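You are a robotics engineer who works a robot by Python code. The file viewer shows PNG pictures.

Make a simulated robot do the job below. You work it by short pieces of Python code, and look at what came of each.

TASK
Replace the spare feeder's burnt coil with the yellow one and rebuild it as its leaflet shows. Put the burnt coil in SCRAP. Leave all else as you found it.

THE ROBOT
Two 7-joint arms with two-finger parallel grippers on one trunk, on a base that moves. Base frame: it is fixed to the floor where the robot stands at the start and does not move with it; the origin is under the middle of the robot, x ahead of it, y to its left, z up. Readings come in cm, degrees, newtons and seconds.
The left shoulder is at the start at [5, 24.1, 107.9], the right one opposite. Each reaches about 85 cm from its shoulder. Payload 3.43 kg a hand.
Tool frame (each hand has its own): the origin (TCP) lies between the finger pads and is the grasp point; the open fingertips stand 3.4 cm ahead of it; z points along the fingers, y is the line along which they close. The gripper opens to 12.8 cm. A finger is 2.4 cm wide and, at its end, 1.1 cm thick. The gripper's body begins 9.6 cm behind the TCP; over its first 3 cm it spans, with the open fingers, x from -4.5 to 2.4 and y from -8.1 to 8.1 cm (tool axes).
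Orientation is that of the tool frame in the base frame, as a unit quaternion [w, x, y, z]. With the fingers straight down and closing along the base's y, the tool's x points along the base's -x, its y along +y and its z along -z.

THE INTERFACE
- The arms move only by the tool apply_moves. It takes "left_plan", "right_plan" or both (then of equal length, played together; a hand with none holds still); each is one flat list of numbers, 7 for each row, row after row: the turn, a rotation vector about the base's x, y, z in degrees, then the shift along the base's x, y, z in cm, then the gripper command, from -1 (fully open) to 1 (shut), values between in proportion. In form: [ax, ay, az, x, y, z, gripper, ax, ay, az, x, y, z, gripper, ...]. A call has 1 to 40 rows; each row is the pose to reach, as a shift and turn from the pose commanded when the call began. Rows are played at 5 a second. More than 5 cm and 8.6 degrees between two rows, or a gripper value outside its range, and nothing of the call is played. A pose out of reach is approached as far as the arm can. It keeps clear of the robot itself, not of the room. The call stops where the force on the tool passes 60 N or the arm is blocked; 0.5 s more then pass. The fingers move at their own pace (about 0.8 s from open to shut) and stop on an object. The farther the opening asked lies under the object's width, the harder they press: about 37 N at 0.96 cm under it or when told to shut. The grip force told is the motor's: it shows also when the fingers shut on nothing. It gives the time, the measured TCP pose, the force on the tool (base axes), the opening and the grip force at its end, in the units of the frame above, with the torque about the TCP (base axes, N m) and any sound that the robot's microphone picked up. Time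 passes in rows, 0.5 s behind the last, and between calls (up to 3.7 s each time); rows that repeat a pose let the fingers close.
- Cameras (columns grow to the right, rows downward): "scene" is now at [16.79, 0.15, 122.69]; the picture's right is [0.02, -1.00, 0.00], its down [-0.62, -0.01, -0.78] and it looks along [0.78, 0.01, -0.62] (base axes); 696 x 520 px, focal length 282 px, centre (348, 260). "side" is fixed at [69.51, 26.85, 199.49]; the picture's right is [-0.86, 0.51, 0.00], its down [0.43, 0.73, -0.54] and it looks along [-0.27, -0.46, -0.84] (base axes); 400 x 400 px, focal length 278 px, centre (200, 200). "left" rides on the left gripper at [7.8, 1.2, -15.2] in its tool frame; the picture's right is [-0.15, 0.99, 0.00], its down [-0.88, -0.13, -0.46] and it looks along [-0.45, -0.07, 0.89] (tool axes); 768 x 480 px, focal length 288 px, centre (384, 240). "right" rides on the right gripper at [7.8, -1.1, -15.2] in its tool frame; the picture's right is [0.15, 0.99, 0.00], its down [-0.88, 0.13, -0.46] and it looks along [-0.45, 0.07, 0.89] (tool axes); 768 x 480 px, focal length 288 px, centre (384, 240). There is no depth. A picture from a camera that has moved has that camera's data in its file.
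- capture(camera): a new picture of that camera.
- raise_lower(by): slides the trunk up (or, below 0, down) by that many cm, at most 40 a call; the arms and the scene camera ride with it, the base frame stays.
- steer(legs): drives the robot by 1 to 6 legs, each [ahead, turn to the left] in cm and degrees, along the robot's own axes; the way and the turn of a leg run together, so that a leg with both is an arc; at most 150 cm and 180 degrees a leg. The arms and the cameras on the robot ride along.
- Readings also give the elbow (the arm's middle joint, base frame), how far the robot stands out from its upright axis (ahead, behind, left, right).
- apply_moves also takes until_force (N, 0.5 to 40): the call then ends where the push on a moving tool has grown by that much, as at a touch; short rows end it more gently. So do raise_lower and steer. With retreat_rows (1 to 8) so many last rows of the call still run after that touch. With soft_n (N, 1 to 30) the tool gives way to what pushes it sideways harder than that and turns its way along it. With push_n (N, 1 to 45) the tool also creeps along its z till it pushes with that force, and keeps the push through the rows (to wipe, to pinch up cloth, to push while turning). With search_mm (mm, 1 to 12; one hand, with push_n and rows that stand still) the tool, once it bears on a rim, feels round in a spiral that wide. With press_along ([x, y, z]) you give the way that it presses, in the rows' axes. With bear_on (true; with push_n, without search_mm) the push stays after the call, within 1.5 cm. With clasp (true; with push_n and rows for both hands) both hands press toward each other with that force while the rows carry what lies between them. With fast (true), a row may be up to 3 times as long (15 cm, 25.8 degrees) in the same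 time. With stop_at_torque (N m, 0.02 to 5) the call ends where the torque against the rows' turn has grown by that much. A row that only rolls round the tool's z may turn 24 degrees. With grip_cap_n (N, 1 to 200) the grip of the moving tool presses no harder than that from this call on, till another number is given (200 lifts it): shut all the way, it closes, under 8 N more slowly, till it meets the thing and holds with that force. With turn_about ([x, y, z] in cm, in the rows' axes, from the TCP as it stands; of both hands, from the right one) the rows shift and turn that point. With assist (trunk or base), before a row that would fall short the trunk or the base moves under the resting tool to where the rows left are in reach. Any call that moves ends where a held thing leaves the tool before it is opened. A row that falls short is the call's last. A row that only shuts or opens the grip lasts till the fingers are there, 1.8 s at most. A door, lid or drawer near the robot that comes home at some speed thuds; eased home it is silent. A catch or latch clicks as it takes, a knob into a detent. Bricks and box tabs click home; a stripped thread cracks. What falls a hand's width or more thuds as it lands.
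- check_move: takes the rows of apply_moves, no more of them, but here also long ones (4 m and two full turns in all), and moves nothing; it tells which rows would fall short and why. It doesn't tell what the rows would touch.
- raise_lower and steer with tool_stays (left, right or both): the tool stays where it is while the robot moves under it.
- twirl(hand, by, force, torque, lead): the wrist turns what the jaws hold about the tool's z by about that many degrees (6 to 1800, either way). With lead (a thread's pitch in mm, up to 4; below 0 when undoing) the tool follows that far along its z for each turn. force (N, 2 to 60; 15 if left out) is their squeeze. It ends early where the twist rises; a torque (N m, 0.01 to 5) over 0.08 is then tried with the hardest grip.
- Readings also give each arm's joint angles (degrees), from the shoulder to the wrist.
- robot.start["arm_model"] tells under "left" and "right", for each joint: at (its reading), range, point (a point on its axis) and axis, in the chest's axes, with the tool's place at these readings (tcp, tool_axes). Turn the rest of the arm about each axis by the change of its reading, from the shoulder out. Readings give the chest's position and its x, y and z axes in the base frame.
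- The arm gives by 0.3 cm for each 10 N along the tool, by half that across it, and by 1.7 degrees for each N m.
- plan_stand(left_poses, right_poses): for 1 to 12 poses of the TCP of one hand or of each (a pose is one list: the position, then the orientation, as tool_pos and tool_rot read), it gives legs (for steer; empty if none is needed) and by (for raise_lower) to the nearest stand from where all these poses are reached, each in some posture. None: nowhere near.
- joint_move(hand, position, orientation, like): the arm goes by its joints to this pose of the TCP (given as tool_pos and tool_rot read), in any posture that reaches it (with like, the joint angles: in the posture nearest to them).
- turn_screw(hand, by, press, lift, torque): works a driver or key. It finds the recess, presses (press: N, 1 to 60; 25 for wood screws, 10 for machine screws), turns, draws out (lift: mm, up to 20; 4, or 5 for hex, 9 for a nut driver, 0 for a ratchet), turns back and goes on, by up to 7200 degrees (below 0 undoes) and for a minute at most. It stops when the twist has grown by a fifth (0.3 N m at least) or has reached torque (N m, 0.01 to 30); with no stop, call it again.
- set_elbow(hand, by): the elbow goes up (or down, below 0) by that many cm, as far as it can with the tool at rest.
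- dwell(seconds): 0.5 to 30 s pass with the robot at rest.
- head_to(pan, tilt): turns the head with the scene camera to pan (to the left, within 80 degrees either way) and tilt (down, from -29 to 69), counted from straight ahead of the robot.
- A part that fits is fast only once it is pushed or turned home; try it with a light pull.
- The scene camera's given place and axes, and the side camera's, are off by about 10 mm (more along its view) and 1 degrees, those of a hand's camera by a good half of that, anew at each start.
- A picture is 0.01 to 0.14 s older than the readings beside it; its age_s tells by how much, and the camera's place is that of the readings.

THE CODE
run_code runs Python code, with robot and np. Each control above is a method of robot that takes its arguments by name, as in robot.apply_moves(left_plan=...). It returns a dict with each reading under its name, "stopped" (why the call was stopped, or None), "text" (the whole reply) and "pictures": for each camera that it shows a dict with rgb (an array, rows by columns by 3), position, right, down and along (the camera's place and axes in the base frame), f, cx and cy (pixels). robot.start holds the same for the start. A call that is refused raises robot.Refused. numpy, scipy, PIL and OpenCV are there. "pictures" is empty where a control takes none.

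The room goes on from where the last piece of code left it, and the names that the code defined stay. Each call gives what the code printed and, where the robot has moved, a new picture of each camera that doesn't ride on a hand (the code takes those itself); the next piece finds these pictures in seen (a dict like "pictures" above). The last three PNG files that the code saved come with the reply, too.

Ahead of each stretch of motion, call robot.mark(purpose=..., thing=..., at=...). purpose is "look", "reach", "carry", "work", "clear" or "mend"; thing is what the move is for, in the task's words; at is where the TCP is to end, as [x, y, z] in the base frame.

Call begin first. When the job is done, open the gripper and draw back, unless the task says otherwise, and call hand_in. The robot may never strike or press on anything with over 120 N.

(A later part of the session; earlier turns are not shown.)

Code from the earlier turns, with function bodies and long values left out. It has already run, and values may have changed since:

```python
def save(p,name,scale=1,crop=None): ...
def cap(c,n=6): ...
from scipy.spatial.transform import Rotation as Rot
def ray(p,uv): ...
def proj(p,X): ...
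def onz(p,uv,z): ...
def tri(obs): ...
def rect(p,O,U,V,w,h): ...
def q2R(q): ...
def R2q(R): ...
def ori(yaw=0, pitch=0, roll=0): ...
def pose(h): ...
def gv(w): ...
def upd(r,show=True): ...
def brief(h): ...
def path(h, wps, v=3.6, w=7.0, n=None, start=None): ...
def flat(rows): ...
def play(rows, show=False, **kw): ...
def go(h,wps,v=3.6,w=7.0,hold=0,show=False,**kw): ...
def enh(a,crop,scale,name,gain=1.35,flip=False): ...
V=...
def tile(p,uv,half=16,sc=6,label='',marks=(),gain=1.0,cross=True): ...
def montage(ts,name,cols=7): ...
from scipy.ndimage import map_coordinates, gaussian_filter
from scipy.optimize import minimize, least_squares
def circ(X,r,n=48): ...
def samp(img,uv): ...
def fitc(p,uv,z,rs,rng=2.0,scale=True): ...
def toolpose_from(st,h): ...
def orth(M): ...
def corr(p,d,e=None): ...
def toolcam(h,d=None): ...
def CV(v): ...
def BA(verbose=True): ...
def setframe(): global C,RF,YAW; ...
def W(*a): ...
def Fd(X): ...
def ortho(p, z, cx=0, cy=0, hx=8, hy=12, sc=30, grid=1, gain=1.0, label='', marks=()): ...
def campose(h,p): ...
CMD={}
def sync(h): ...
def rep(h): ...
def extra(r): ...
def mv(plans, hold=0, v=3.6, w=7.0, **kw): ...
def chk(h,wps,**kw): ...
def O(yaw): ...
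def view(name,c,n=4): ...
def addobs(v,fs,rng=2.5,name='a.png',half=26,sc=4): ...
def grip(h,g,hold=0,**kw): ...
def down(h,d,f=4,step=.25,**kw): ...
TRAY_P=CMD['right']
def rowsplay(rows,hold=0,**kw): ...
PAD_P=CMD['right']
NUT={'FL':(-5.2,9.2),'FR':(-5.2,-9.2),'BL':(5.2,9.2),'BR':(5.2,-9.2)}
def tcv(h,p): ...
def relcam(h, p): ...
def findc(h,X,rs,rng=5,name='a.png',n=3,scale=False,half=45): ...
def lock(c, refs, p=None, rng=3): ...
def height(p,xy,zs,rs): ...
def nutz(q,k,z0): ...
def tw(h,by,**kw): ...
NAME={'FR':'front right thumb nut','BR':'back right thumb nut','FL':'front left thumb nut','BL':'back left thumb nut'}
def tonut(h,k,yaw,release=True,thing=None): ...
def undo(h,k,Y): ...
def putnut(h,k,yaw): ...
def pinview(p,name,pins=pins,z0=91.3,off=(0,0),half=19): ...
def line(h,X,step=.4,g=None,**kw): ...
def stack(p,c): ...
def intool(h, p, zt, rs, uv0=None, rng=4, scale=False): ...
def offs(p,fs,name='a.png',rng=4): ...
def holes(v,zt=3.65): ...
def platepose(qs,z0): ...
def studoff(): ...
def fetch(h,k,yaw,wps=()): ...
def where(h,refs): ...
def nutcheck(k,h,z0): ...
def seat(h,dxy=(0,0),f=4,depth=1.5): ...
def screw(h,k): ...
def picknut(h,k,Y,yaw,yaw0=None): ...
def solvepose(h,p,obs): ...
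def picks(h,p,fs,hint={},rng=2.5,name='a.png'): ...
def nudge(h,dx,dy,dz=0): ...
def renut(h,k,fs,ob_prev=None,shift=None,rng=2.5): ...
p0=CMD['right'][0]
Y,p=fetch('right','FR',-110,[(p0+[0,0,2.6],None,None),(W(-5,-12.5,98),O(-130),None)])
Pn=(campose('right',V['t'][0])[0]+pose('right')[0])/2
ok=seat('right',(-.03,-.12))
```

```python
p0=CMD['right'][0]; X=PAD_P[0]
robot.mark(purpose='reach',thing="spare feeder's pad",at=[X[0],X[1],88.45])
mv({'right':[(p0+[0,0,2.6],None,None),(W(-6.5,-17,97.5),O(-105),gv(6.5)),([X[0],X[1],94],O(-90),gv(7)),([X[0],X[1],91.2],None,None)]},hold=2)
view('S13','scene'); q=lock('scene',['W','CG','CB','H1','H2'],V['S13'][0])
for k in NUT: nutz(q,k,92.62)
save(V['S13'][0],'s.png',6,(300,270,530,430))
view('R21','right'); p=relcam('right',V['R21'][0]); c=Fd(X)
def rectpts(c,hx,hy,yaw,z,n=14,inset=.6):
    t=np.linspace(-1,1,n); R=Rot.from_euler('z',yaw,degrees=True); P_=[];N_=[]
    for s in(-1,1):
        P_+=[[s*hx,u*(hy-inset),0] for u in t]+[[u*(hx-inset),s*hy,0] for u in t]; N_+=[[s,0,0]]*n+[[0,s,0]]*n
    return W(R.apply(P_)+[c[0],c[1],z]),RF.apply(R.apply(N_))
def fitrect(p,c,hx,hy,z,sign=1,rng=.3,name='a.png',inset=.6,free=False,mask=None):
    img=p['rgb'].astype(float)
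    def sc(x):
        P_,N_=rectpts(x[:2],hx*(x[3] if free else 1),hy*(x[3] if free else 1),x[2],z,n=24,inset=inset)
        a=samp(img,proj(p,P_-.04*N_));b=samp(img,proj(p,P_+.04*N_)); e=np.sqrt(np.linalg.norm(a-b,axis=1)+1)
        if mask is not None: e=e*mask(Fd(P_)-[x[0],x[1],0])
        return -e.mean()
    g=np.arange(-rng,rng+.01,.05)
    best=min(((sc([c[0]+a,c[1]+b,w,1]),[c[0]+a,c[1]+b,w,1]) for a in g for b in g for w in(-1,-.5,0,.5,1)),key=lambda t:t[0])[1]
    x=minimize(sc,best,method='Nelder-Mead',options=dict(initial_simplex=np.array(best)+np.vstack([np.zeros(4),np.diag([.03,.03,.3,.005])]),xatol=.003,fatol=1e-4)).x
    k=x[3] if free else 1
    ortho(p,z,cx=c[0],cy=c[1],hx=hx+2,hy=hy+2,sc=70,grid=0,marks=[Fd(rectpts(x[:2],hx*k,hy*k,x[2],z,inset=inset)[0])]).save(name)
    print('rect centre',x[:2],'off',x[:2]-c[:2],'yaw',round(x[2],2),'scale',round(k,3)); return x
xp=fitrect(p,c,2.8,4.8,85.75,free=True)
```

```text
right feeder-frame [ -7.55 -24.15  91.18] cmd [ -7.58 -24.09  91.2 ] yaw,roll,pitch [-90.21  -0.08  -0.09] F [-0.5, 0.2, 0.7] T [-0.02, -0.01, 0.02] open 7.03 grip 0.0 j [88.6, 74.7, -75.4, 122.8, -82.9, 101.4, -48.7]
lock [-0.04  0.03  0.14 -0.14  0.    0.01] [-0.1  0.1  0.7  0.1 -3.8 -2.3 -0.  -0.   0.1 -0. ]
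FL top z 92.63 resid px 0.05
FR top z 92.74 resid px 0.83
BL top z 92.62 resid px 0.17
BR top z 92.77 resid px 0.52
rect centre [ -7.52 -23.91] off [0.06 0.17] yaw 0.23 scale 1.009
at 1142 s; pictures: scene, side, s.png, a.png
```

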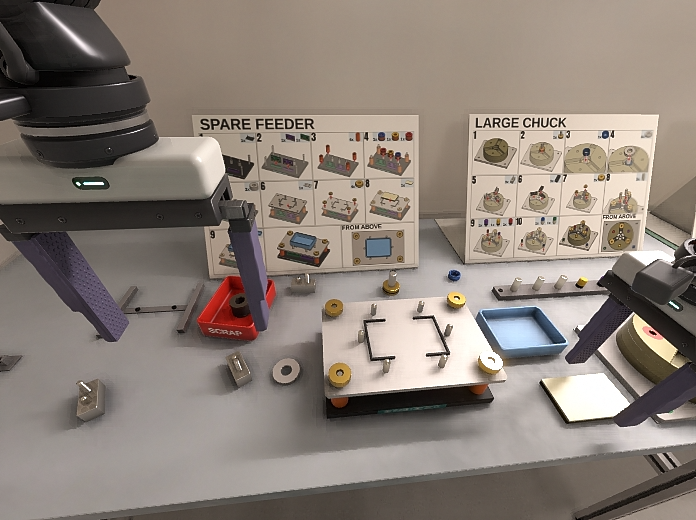

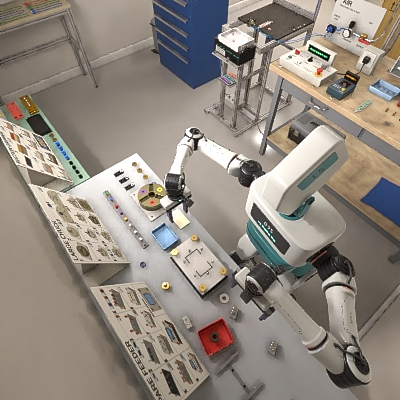

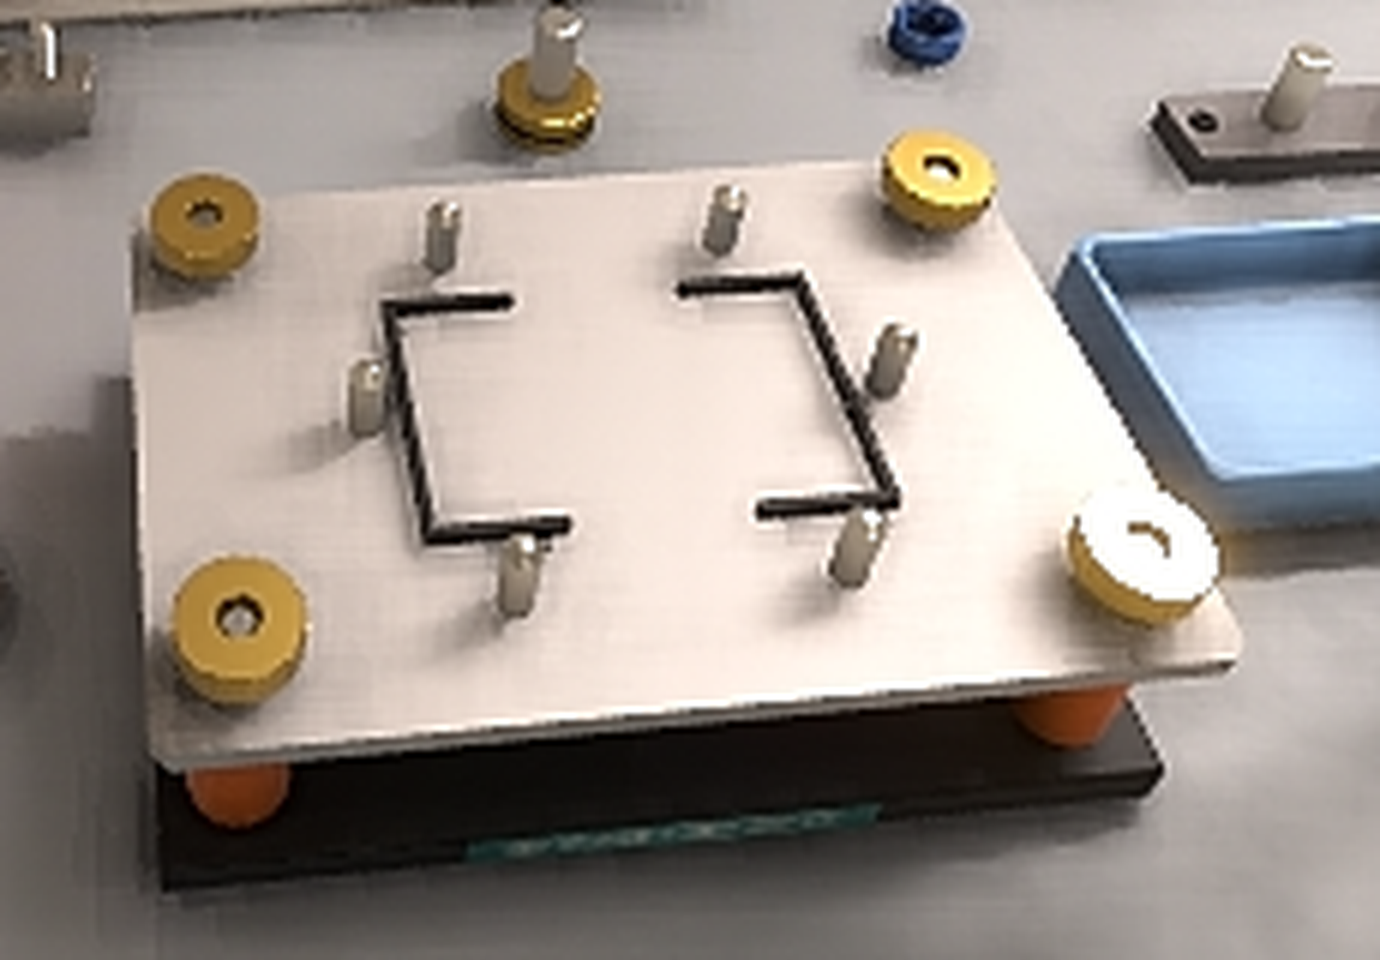

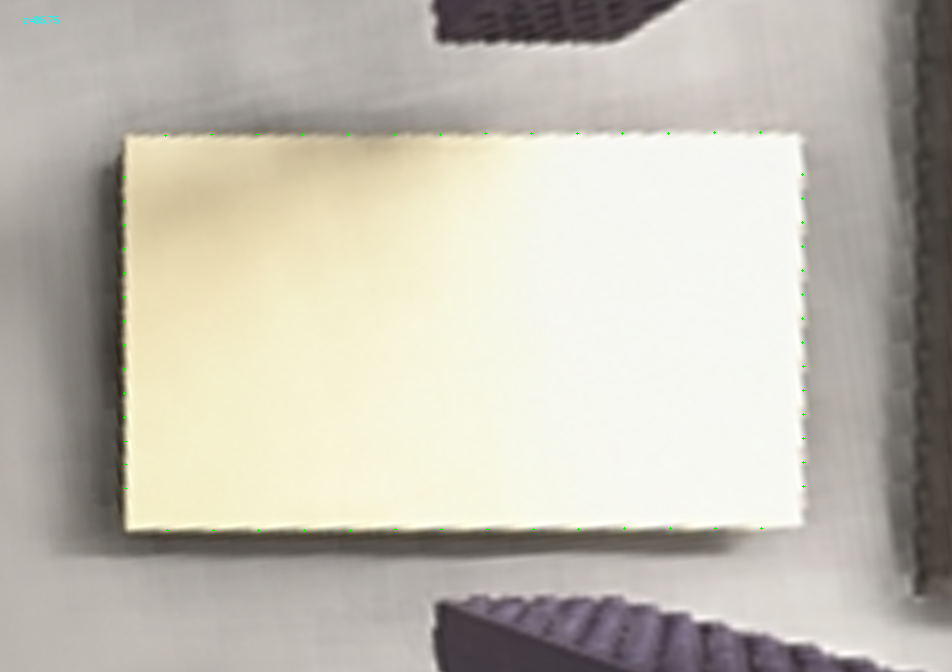

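```python
q=lock('scene',['W','H1','H2','FL','BL','BR'],V['S13'][0]); nutz(q,'FR',92.62)
q0=lock('scene',['W','H1','H2','FL','BL','BR'],V['S2'][0]); nutz(q0,'FR',92.62)
montage([tile(k,proj(k,W(*NUT['FR'],92.2)),half=24,sc=12,cross=False,marks=[proj(k,circ(W(*NUT['FR'],92.62),1.3,24))]) for k in (q0,q)],'b.png',2)
mv({'right':[(W(xp[0],xp[1]-.03,88.5),O(-90+.2),None)]},v=1.2,hold=1,until_force=4)
grip('right',1,hold=1,grip_cap_n=18)
view('R22','right'); p=relcam('right',V['R22'][0]); xh=fitrect(p,Fd(CMD['right'][0]),2.8,4.8,85.8,free=True,mask=lambda Q:(np.abs(Q[:,0])<2.6)|(Q[:,1]>1.5))
```

```text
lock [ 0.03 -0.03  0.   -0.   -0.    0.03] [-0.   0.1 -0.1 -0.   0.   0.   0.2 -0.1  0.  -0.2 -0.1  0.1]
FR top z 92.61 resid px 0.14
lock [ 0.   -0.03  0.04 -0.01  0.01  0.02] [-0.   0.  -0.1  0.1  0.   0.   0.1 -0.2 -0.  -0.   0.1  0.1]
FR top z 92.65 resid px 0.12
right feeder-frame [ -7.64 -23.99  88.49] cmd [ -7.52 -23.94  88.5 ] yaw,roll,pitch [-90.21  -0.08  -0.09] F [0.5, 0.1, -0.2] T [0.0, 0.0, 0.03] open 7.03 grip 0.0 j [85.3, 75.0, -77.1, 123.7, -86.3, 97.6, -48.6]
right feeder-frame [ -7.65 -23.99  88.49] cmd [ -7.52 -23.94  88.5 ] yaw,roll,pitch [-90.21  -0.08  -0.09] F [0.3, -0.1, 0.2] T [0.05, 0.02, -0.03] open 5.56 grip 18.8 j [85.2, 75.1, -77.1, 123.7, -86.2, 97.5, -48.6]
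rect centre [ -7.48 -23.98] off [ 0.04 -0.04] yaw 0.17 scale 1.008
at 1145 s; pictures: scene, side, b.png, a.png
```

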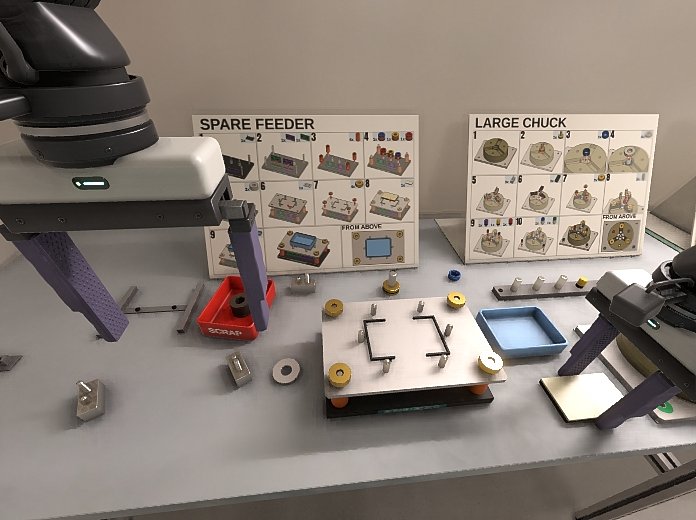

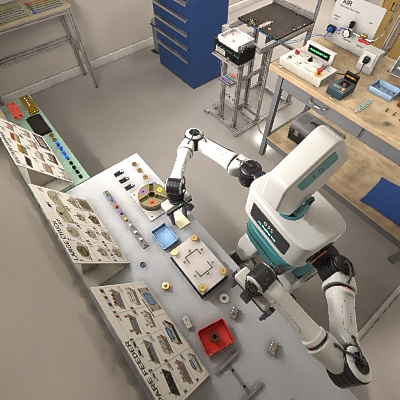

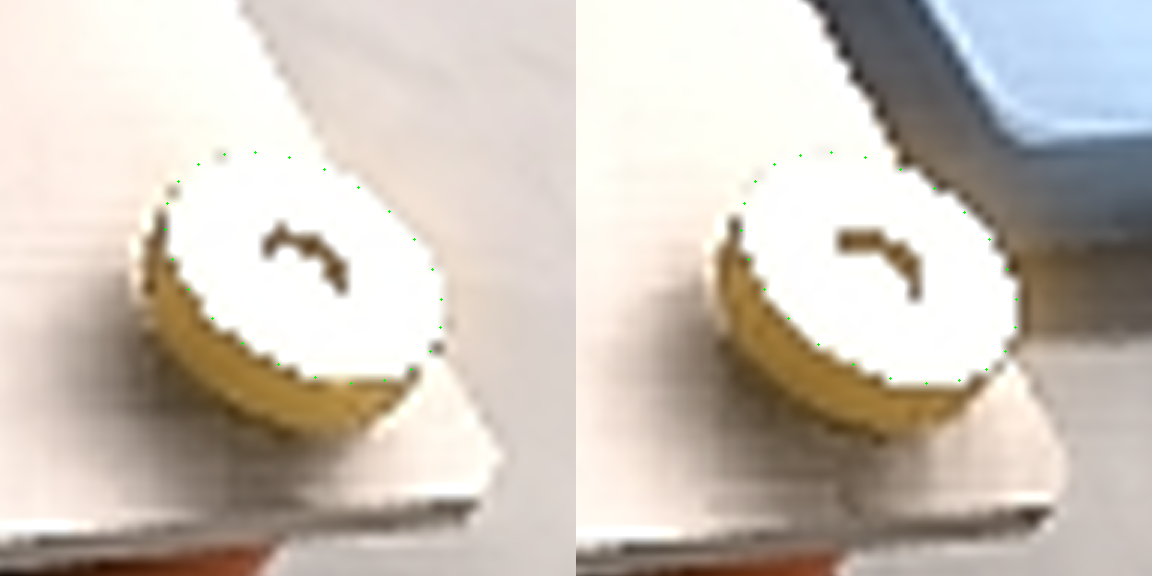

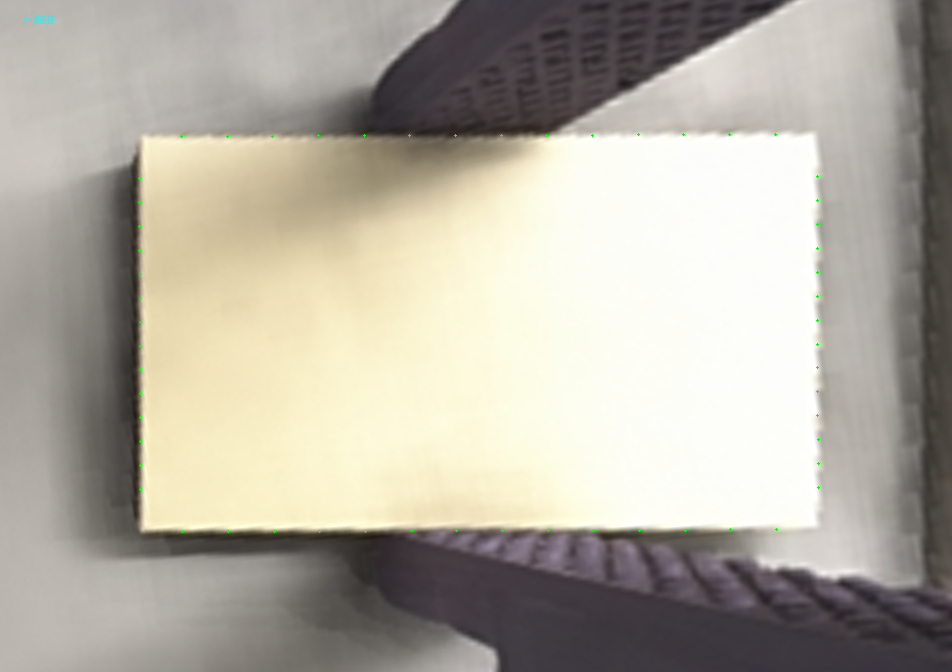

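```python
PADOFF=xh[:2]-Fd(CMD['right'][0])[:2]
robot.mark(purpose='carry',thing="spare feeder's pad",at=list(W(0,0,94.9)))
p0=CMD['right'][0]
mv({'right':[(p0+[0,0,4],None,None),(W(-6,-19,98),None,None),(W(-1,-4,98.6),None,None),(W(-.05,.04,97.6),O(-90),None),(W(-.05,.04,95.7),None,None)]},hold=3)
view('R23','right'); view('S14','scene'); view('L23','left')
p=relcam('right',V['R23'][0]); save(p,'r.png',4,(274,90,514,320))
def fence(q,z=91.55,mask=None,name='b.png'):
    img=q['rgb'].astype(float).mean(2)[...,None].repeat(3,2)
    pts=[];
    for s in(-1,1):
        pts+=[[x,s*5.05] for x in np.linspace(-2.9,2.9,24) if abs(x)>.9]
        for t in(-1,1): pts+=[[t*3.05,s*y] for y in np.linspace(2.2,4.9,12)]
    pts=np.array(pts)
    if mask is not None: pts=pts[mask(pts)]
    def M(x): return W(np.c_[pts@Rot.from_euler('z',x[2],degrees=True).as_matrix()[:2,:2].T+x[:2],np.full(len(pts),z)])
    imb=gaussian_filter(img,(.8,.8,0))
    s=minimize(lambda x:samp(imb,proj(q,M(x))).mean(),[0,0,0],method='Nelder-Mead',options=dict(initial_simplex=np.vstack([np.zeros(3),np.diag([.05,.05,.3])]),xatol=.003,fatol=1e-3))
    ortho(q,z,hx=5,hy=7,sc=70,grid=0,marks=[Fd(M(s.x))]).save(name); return s.x
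print('fence now (scene)',fence(q,91.45))
qo=lock('scene',['W','H1','H2','CG','CR','CB'],V['S4'][0]); print('fence before (scene)',fence(qo,91.45,name='c.png'))
ob=picks('right',V['R23'][0],['FL','BL','BR']); Pn,Rn,qr=solvepose('right',V['R23'][0],ob); print('yaw',(Rn*O(-90).inv()).as_rotvec(degrees=True))
ortho(qr,91.55,hx=5,hy=7,sc=80,grid=1).save('c.png')
```

```text
right feeder-frame [-0.01  0.02 95.81] cmd [-0.05  0.04 95.7 ] yaw,roll,pitch [-90.21  -0.08  -0.09] F [-0.3, 0.2, -0.9] T [-0.01, 0.01, -0.03] open 5.56 grip 18.1 j [101.9, 27.2, -83.8, 105.0, -76.5, 98.3, -18.1]
fence now (scene) [-0.14  0.09 -0.21]
lock [ 0.   -0.01 -0.01 -0.   -0.01  0.01] [ 0.   0.   0.  -0.  -0.   0.  -0.1  0.  -0.  -0.   0.2  0. ]
fence before (scene) [-0.04  0.04  0.04]
pose [-0.05 -0.03 95.68] resid px [-0.  -0.1 -0.2  0.   0.2 -0.3]
yaw [ 0.06  0.14 -0.13]
at 1148 s; pictures: scene, side, b.png, a.png, c.png
```

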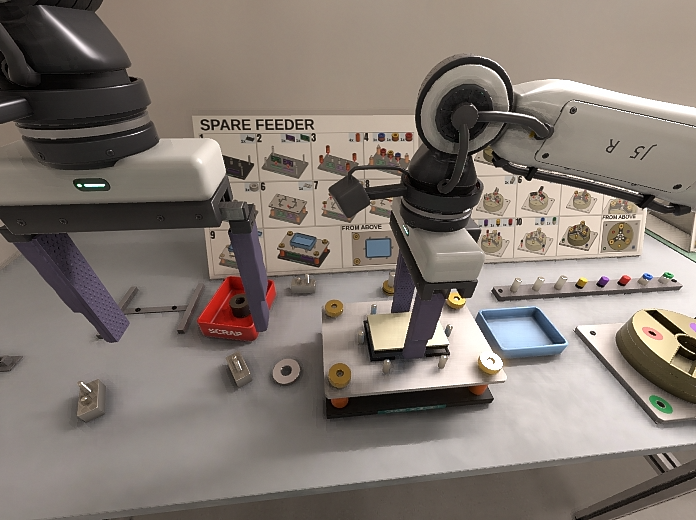

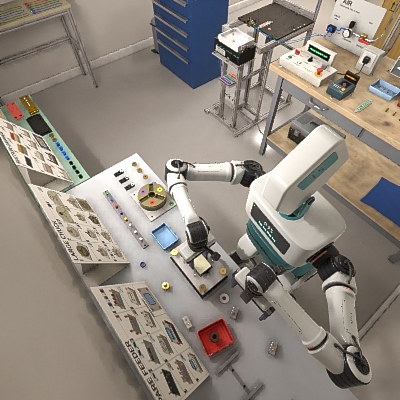

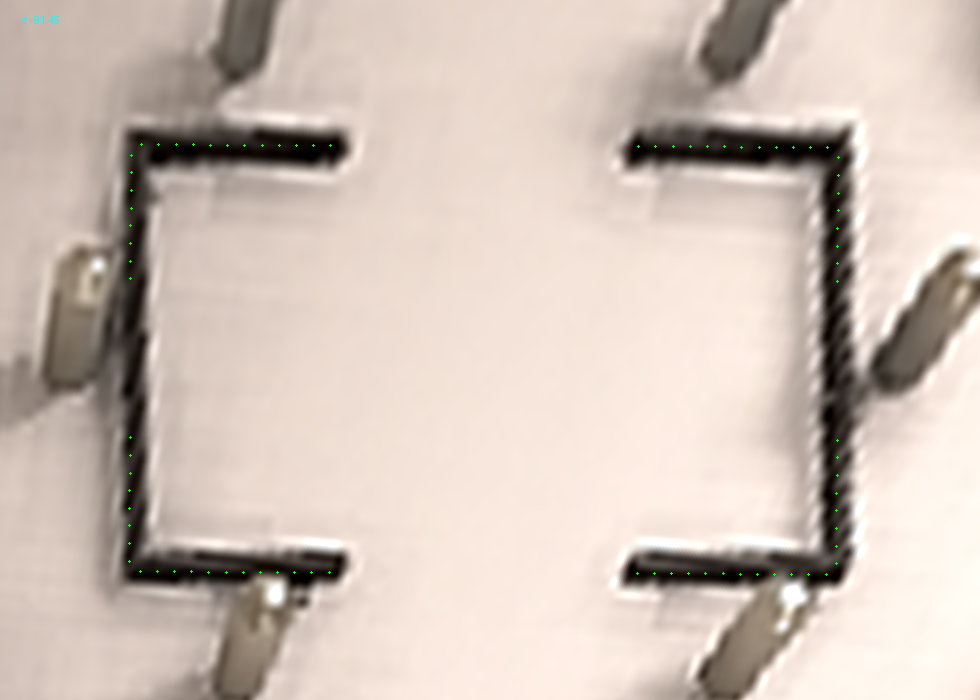

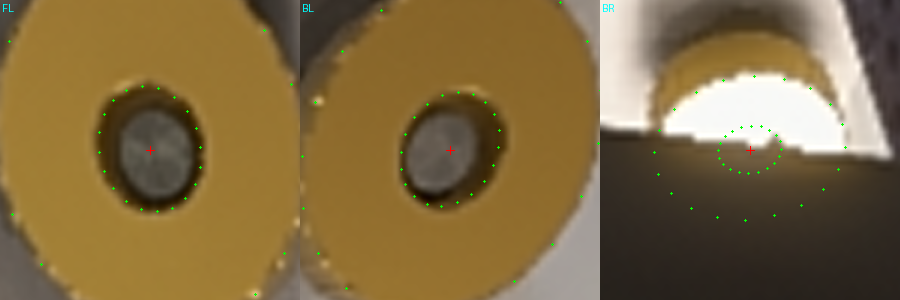

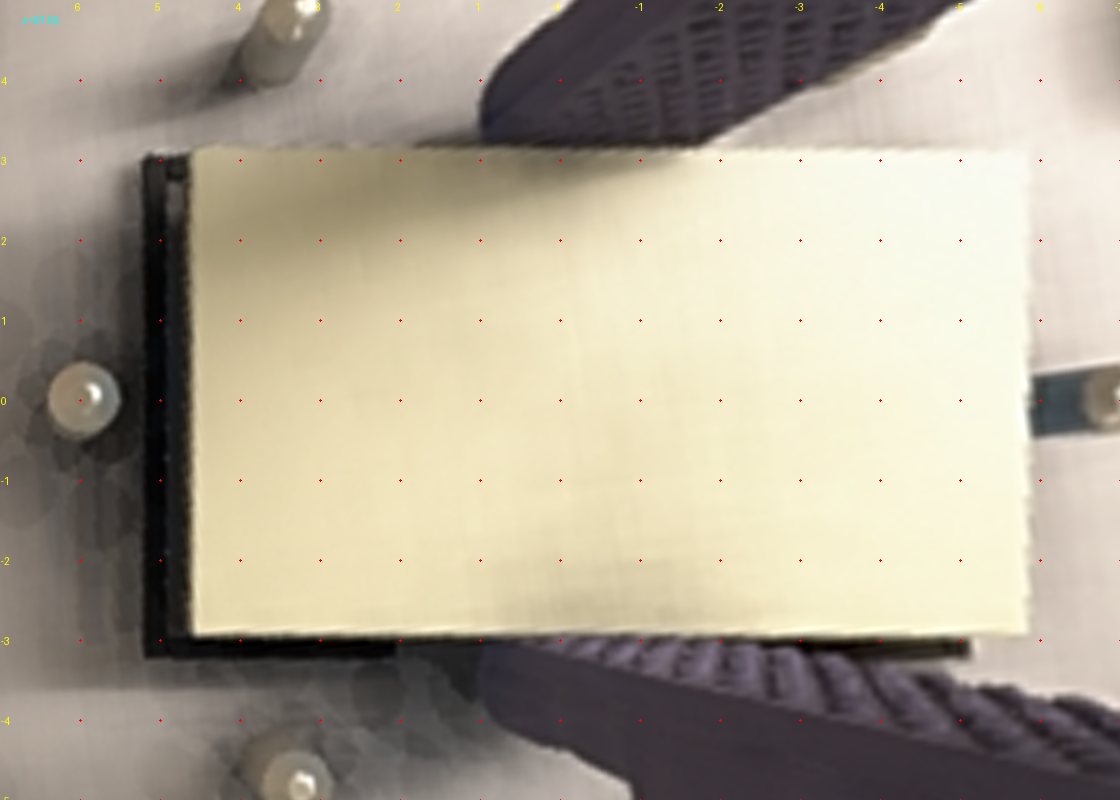

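```python
d=RF.apply([-.05,.06,0])
r=rowsplay({'right':[[0,0,0,d[0],d[1],-.12*(i+1),1] for i in range(11)]},until_force=4)
view('R24','right')
montage([tile(V[v][0],(400,200),half=110,sc=3,cross=False,label=v) for v in('R6','R24')],'a.png',2)
view('S15','scene'); save(V['S15'][0],'s.png',6,(300,270,530,430))
```

```text
right feeder-frame [-0.1   0.2  94.86] cmd [-0.1   0.1  94.83] yaw,roll,pitch [-90.21  -0.08  -0.09] F [0.0, -0.1, -0.2] T [0.0, -0.02, -0.01] open 5.56 grip 18.5 j [101.7, 27.4, -85.2, 105.7, -77.0, 96.7, -17.9]
  > stopped in row 10 (right hand): the force on the tool changed by as much as was asked; the commanded pose now lies on the row's line, as far along as the tool got
at 1150 s; pictures: scene, side, a.png, s.png
```

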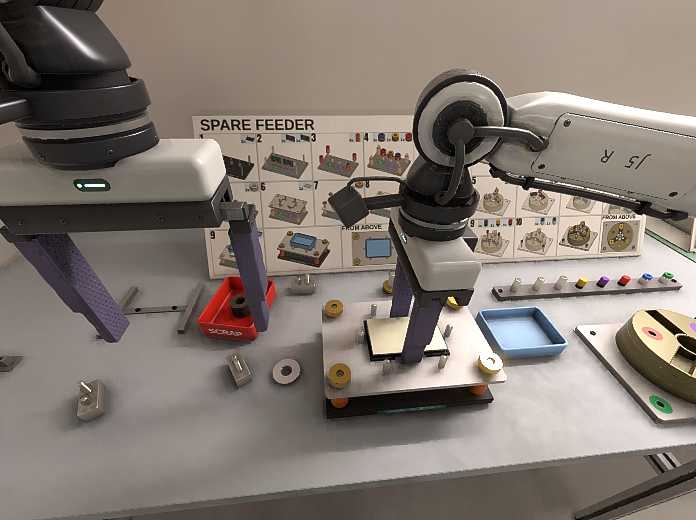

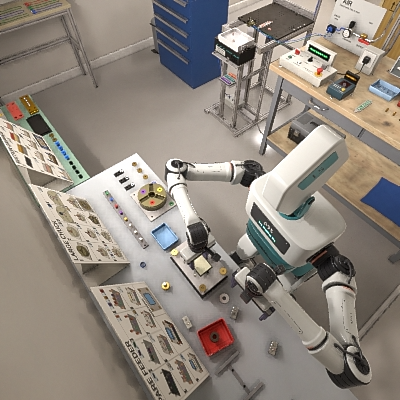

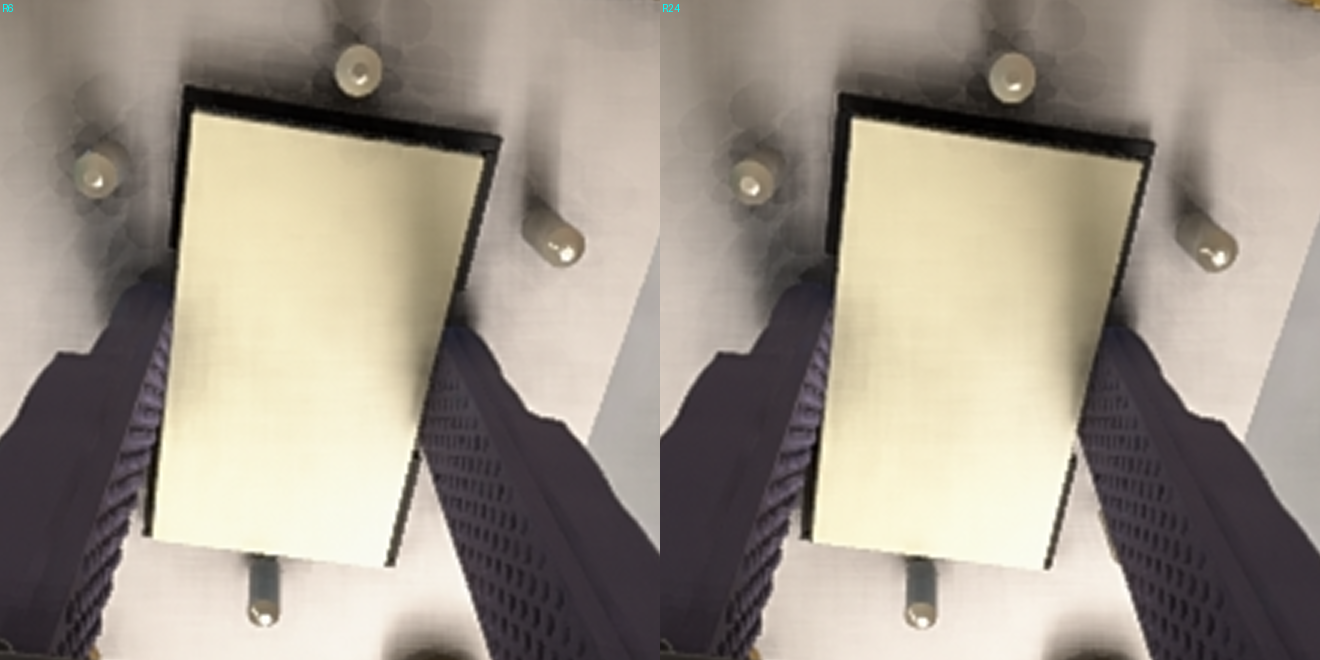

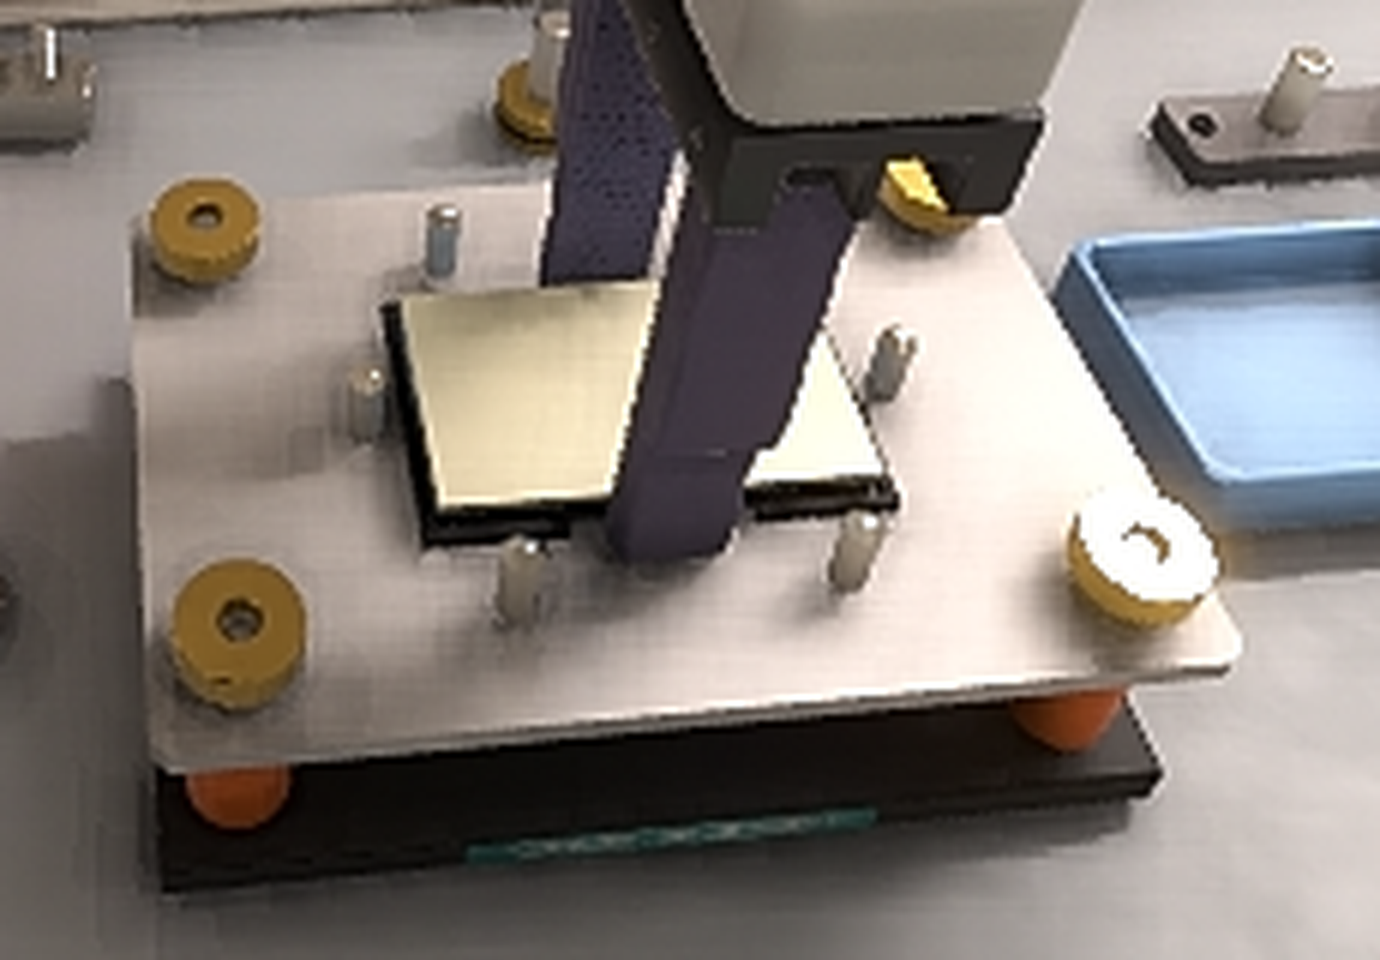

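```python
robot.mark(purpose='clear',thing="spare feeder's pad",at=list(W(0,0,98)))
grip('right',gv(6.8),hold=1)
p0=CMD['right'][0]; X=TRAY_P[0]
robot.mark(purpose='reach',thing="spare feeder's tray",at=[X[0],X[1],88.65])
mv({'right':[(p0+[0,0,2.8],None,None),(W(.5,-4,98.6),None,gv(8)),(W(2.6,-17,98),None,gv(9.5)),([X[0],X[1],95],O(-90),None),([X[0],X[1],92.2],None,None)]},hold=2)
view('S16','scene'); q=lock('scene',['W','H1','H2','FL','BL','FR'],V['S16'][0]); save(V['S16'][0],'s.png',6,(300,270,530,430))
ql=lock('left',['W','FL'])
for k in (q,): fitrect(k,np.array([-.05,.05]),2.8,4.8,92.2,free=True,name='b.png')
q3=lock('scene',['W','H1','H2','FL','BL','BR'],V['S3'][0]); fitrect(q3,np.array([0,0.]),2.8,4.8,92.2,free=True,name='c.png')
view('R25','right'); p=relcam('right',V['R25'][0])
xt=fitrect(p,Fd(X),4.0,5.5,87.3,free=True,inset=1.0,mask=lambda Q:(np.abs(Q[:,0])<3.8)|(Q[:,1]>0))
```

```text
right feeder-frame [-0.1   0.2  94.86] cmd [-0.1   0.1  94.83] yaw,roll,pitch [-90.21  -0.08  -0.09] F [0.5, -0.1, -0.1] T [-0.01, 0.03, -0.04] open 6.76 grip 0.1 j [101.7, 27.4, -85.2, 105.7, -77.0, 96.7, -17.9]
right feeder-frame [  2.76 -20.55  92.2 ] cmd [  3.   -20.59  92.2 ] yaw,roll,pitch [-90.05  -0.01   0.16] F [0.8, -0.5, -0.5] T [0.03, 0.01, 0.0] open 9.46 grip 0.1 j [96.6, 54.6, -85.5, 101.6, -84.2, 99.1, -49.9]
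lock [ 0.01 -0.01 -0.01 -0.02 -0.02  0.04] [-0.   0.   0.1  0.  -0.1 -0.1 -0.   0.1  0.1  0.  -0.1 -0.1]
lock [ 0.04  0.03 -0.    0.04 -0.03  0.06] [ 0.  -0.1  0.   0.1]
rect centre [-0.08  0.08] off [-0.03  0.03] yaw -0.19 scale 1.0
lock [-0.   -0.03  0.03 -0.    0.01  0.02] [-0.1  0.1  0.1 -0.  -0.1  0.1  0.1 -0.1  0.  -0.1  0.   0.1]
rect centre [ 0.01 -0.  ] off [ 0.01 -0.  ] yaw 0.17 scale 0.999
rect centre [  3.24 -20.29] off [0.24 0.29] yaw 0.13 scale 0.995
at 1154 s; pictures: scene, side, b.png, c.png, a.png
```

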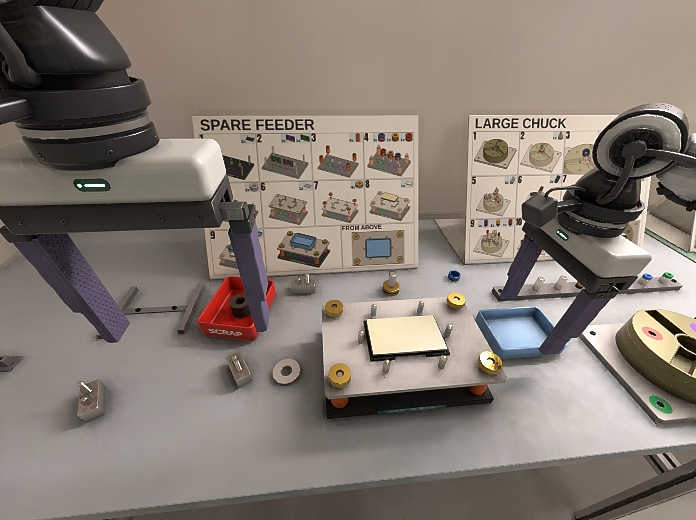

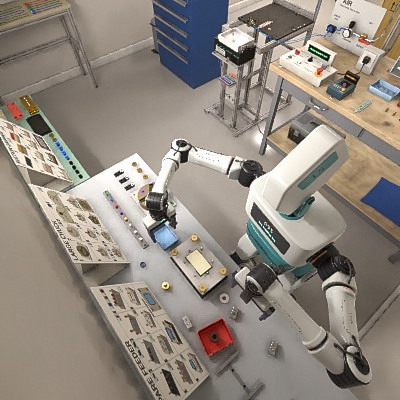

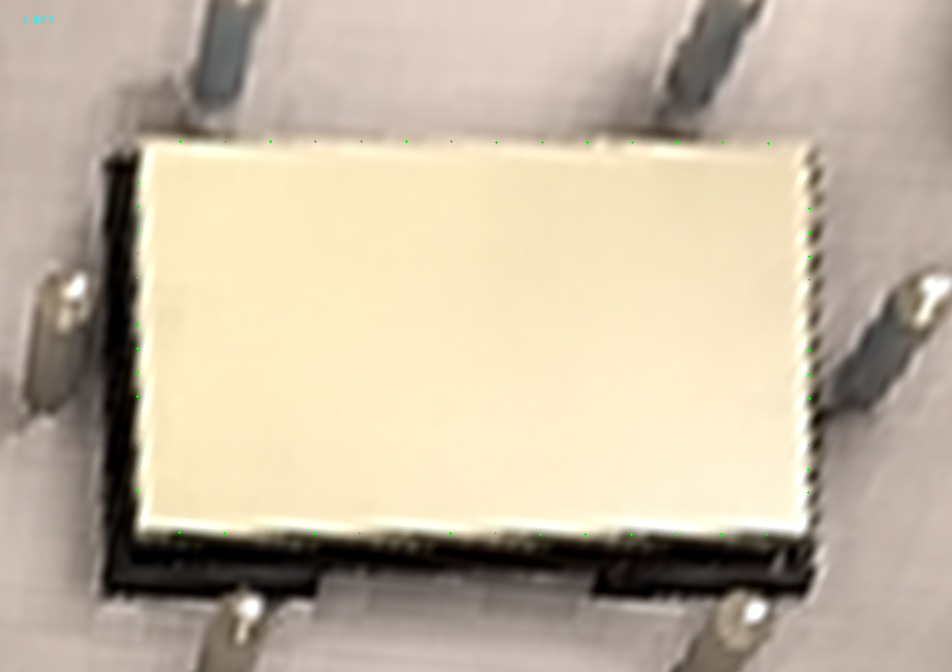

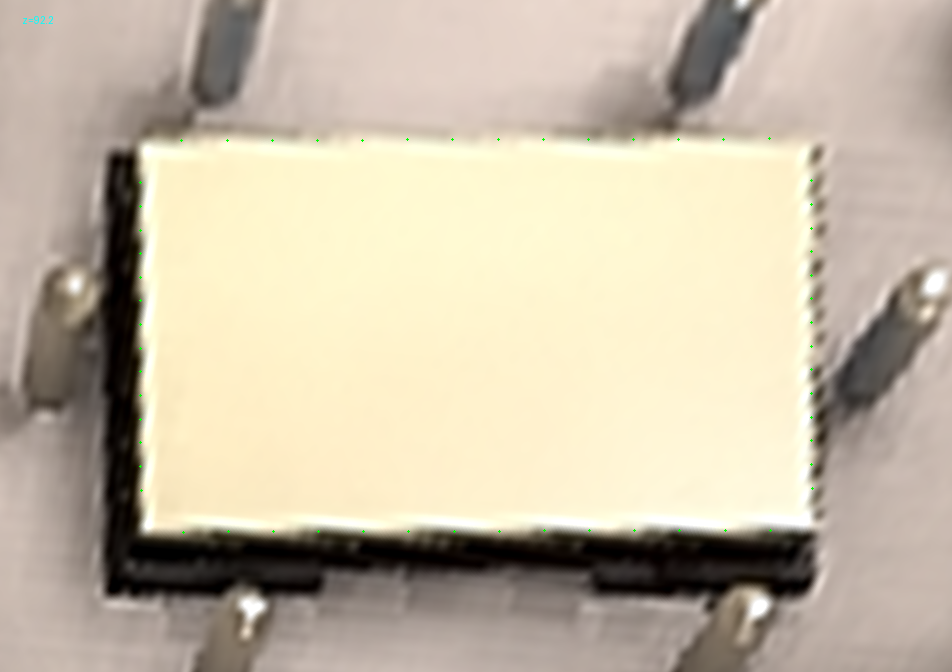

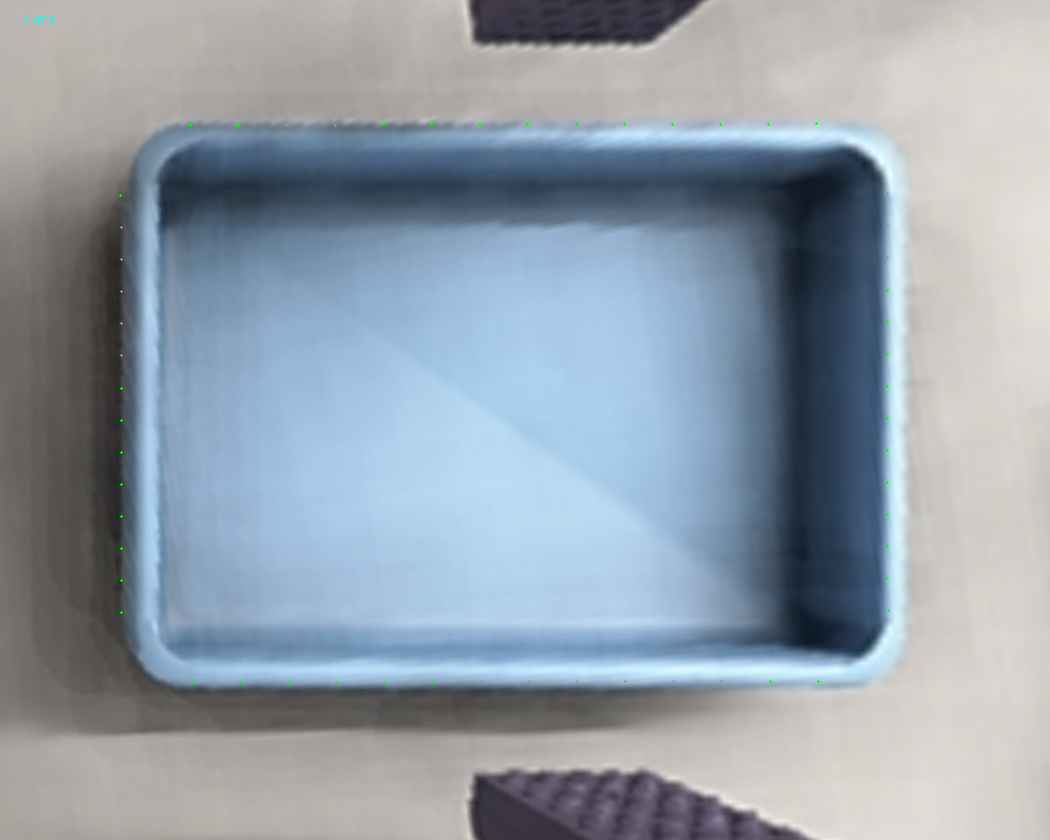

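```python
c=Fd(X); mv({'right':[(W(c[0]+.17,c[1]+.05,88.65),O(-90),None)]},v=1.5,hold=1)
grip('right',1,hold=1,grip_cap_n=18)
view('R26','right')
def trayin(v):
    q=tcv('right',V[v][0]); zt=1.35; img=q['rgb'].astype(float); out=[]
    for a,b in (((4.2,0),(6.3,0)),((-4.2,0),(-6.3,0))):
        t=np.linspace(0,1,211); prof=np.mean([samp(img,proj(q,np.c_[a[0]+(b[0]-a[0])*t,np.full(211,y),np.full(211,zt)])).mean(1) for y in np.linspace(-2,2,9)],0)
        g=np.gradient(gaussian_filter(prof,2)); g[:60]=0; g[130:]=0; out.append(a[0]+(b[0]-a[0])*t[np.argmax(g)])
    print(v,'inner rim ends in tool x',np.round(out,2),'centre',round(np.mean(out),3)); return np.mean(out)
t0=trayin('R4'); t1=trayin('R26')
robot.mark(purpose='carry',thing="spare feeder's tray",at=list(W(0,0,96)))
p0=CMD['right'][0]; T=(-.12,.06-(t1-t0))
mv({'right':[(p0+[0,0,5],None,None),(W(2.5,-17,99),None,None),(W(.5,-4,99.5),None,None),(W(*T,98.8),None,None),(W(*T,97.4),None,None)]},hold=3)
view('R27','right'); trayin('R27')
ob=picks('right',V['R27'][0],['FL','BL']); Pn,Rn,qr=solvepose('right',V['R27'][0],ob); print('yaw',(Rn*O(-90).inv()).as_rotvec(degrees=True))
save(V['R27'][0],'r.png',2)
```

```text
right feeder-frame [  3.16 -20.53  88.6 ] cmd [  3.17 -20.54  88.65] yaw,roll,pitch [-90.05   0.15   0.17] F [0.5, -0.1, 0.6] T [-0.02, -0.02, 0.01] open 9.46 grip 0.0 j [92.8, 54.9, -86.9, 102.4, -87.3, 95.1, -49.9]
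right feeder-frame [  3.17 -20.52  88.58] cmd [  3.17 -20.54  88.65] yaw,roll,pitch [-90.05   0.15   0.17] F [-0.5, 0.2, 0.2] T [0.02, 0.03, 0.02] open 7.95 grip 17.8 j [92.8, 54.9, -86.9, 102.4, -87.3, 95.0, -49.9]
R4 inner rim ends in tool x [ 5.25 -5.27] centre -0.01
R26 inner rim ends in tool x [ 5.15 -5.29] centre -0.07
right feeder-frame [-0.14  0.12 97.63] cmd [-0.12  0.12 97.4 ] yaw,roll,pitch [-90.05   0.15   0.17] F [-0.2, 0.5, -0.6] T [0.0, -0.01, 0.0] open 7.95 grip 18.0 j [106.9, 26.9, -86.6, 103.9, -72.6, 97.0, -19.1]
R27 inner rim ends in tool x [ 5.15 -5.32] centre -0.085
pose [-0.18  0.05 97.55] resid px [ 0.   0.2 -0.2 -0.2]
yaw [-0.15 -0.07 -0.03]
at 1160 s; pictures: scene, side, a.png, r.png
```

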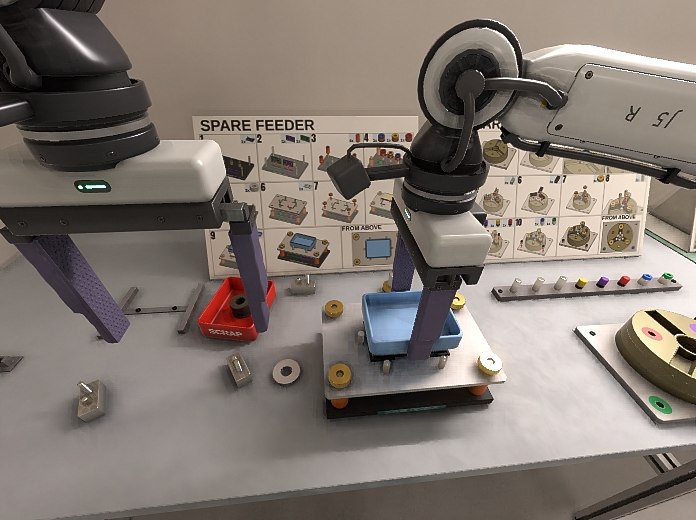

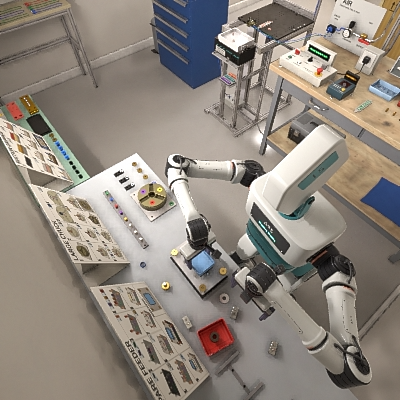

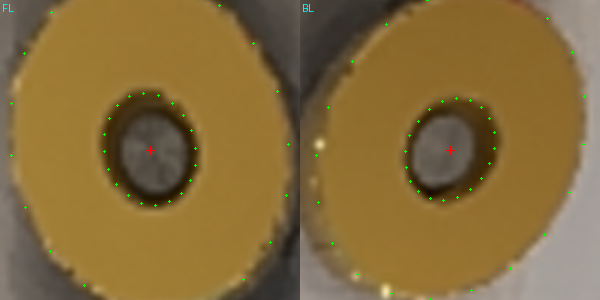

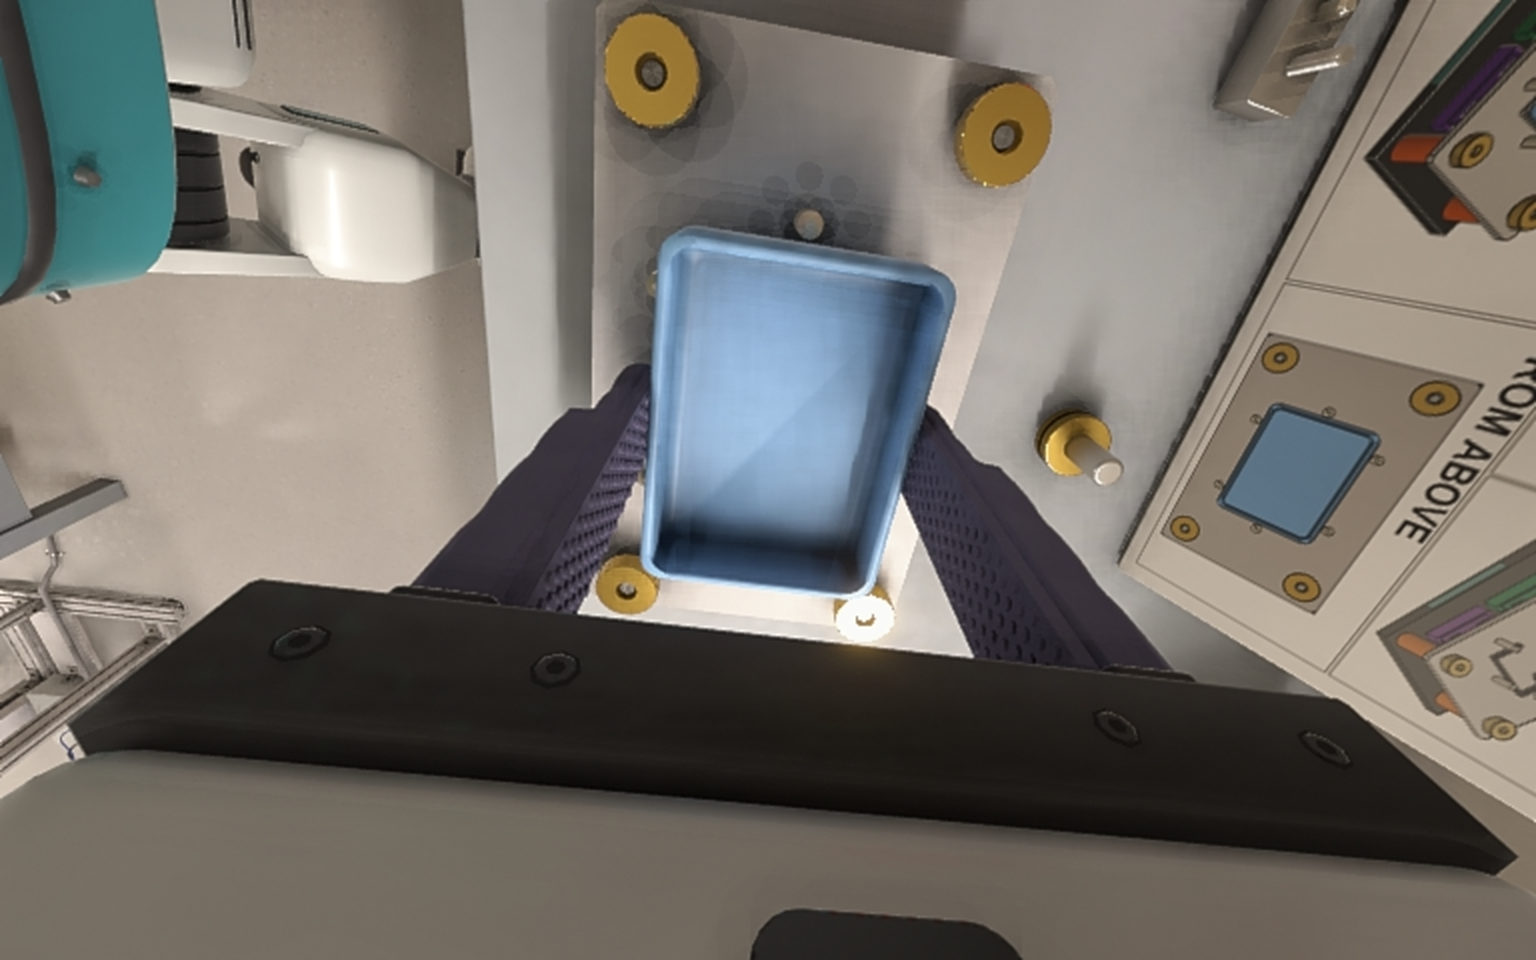

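```python
d=RF.apply([.05,.06,0])
r=rowsplay({'right':[[0,0,0,d[0],d[1],-.15*(i+1),1] for i in range(13)]},until_force=6)
view('R28','right')
montage([tile(V[v][0],(400,200),half=110,sc=3,cross=False,label=v) for v in('R4','R28')],'a.png',2)
```

```text
right feeder-frame [-0.01  0.09 95.94] cmd [ 0.    0.02 95.97] yaw,roll,pitch [-90.05   0.15   0.17] F [0.3, -0.4, 0.3] T [0.01, 0.01, -0.01] open 7.95 grip 18.5 j [105.3, 27.1, -87.5, 104.9, -74.3, 95.6, -18.7]
  > stopped in row 13 (right hand): the force on the tool changed by as much as was asked; the commanded pose now lies on the row's line, as far along as the tool got
at 1163 s; pictures: scene, side, a.png
```

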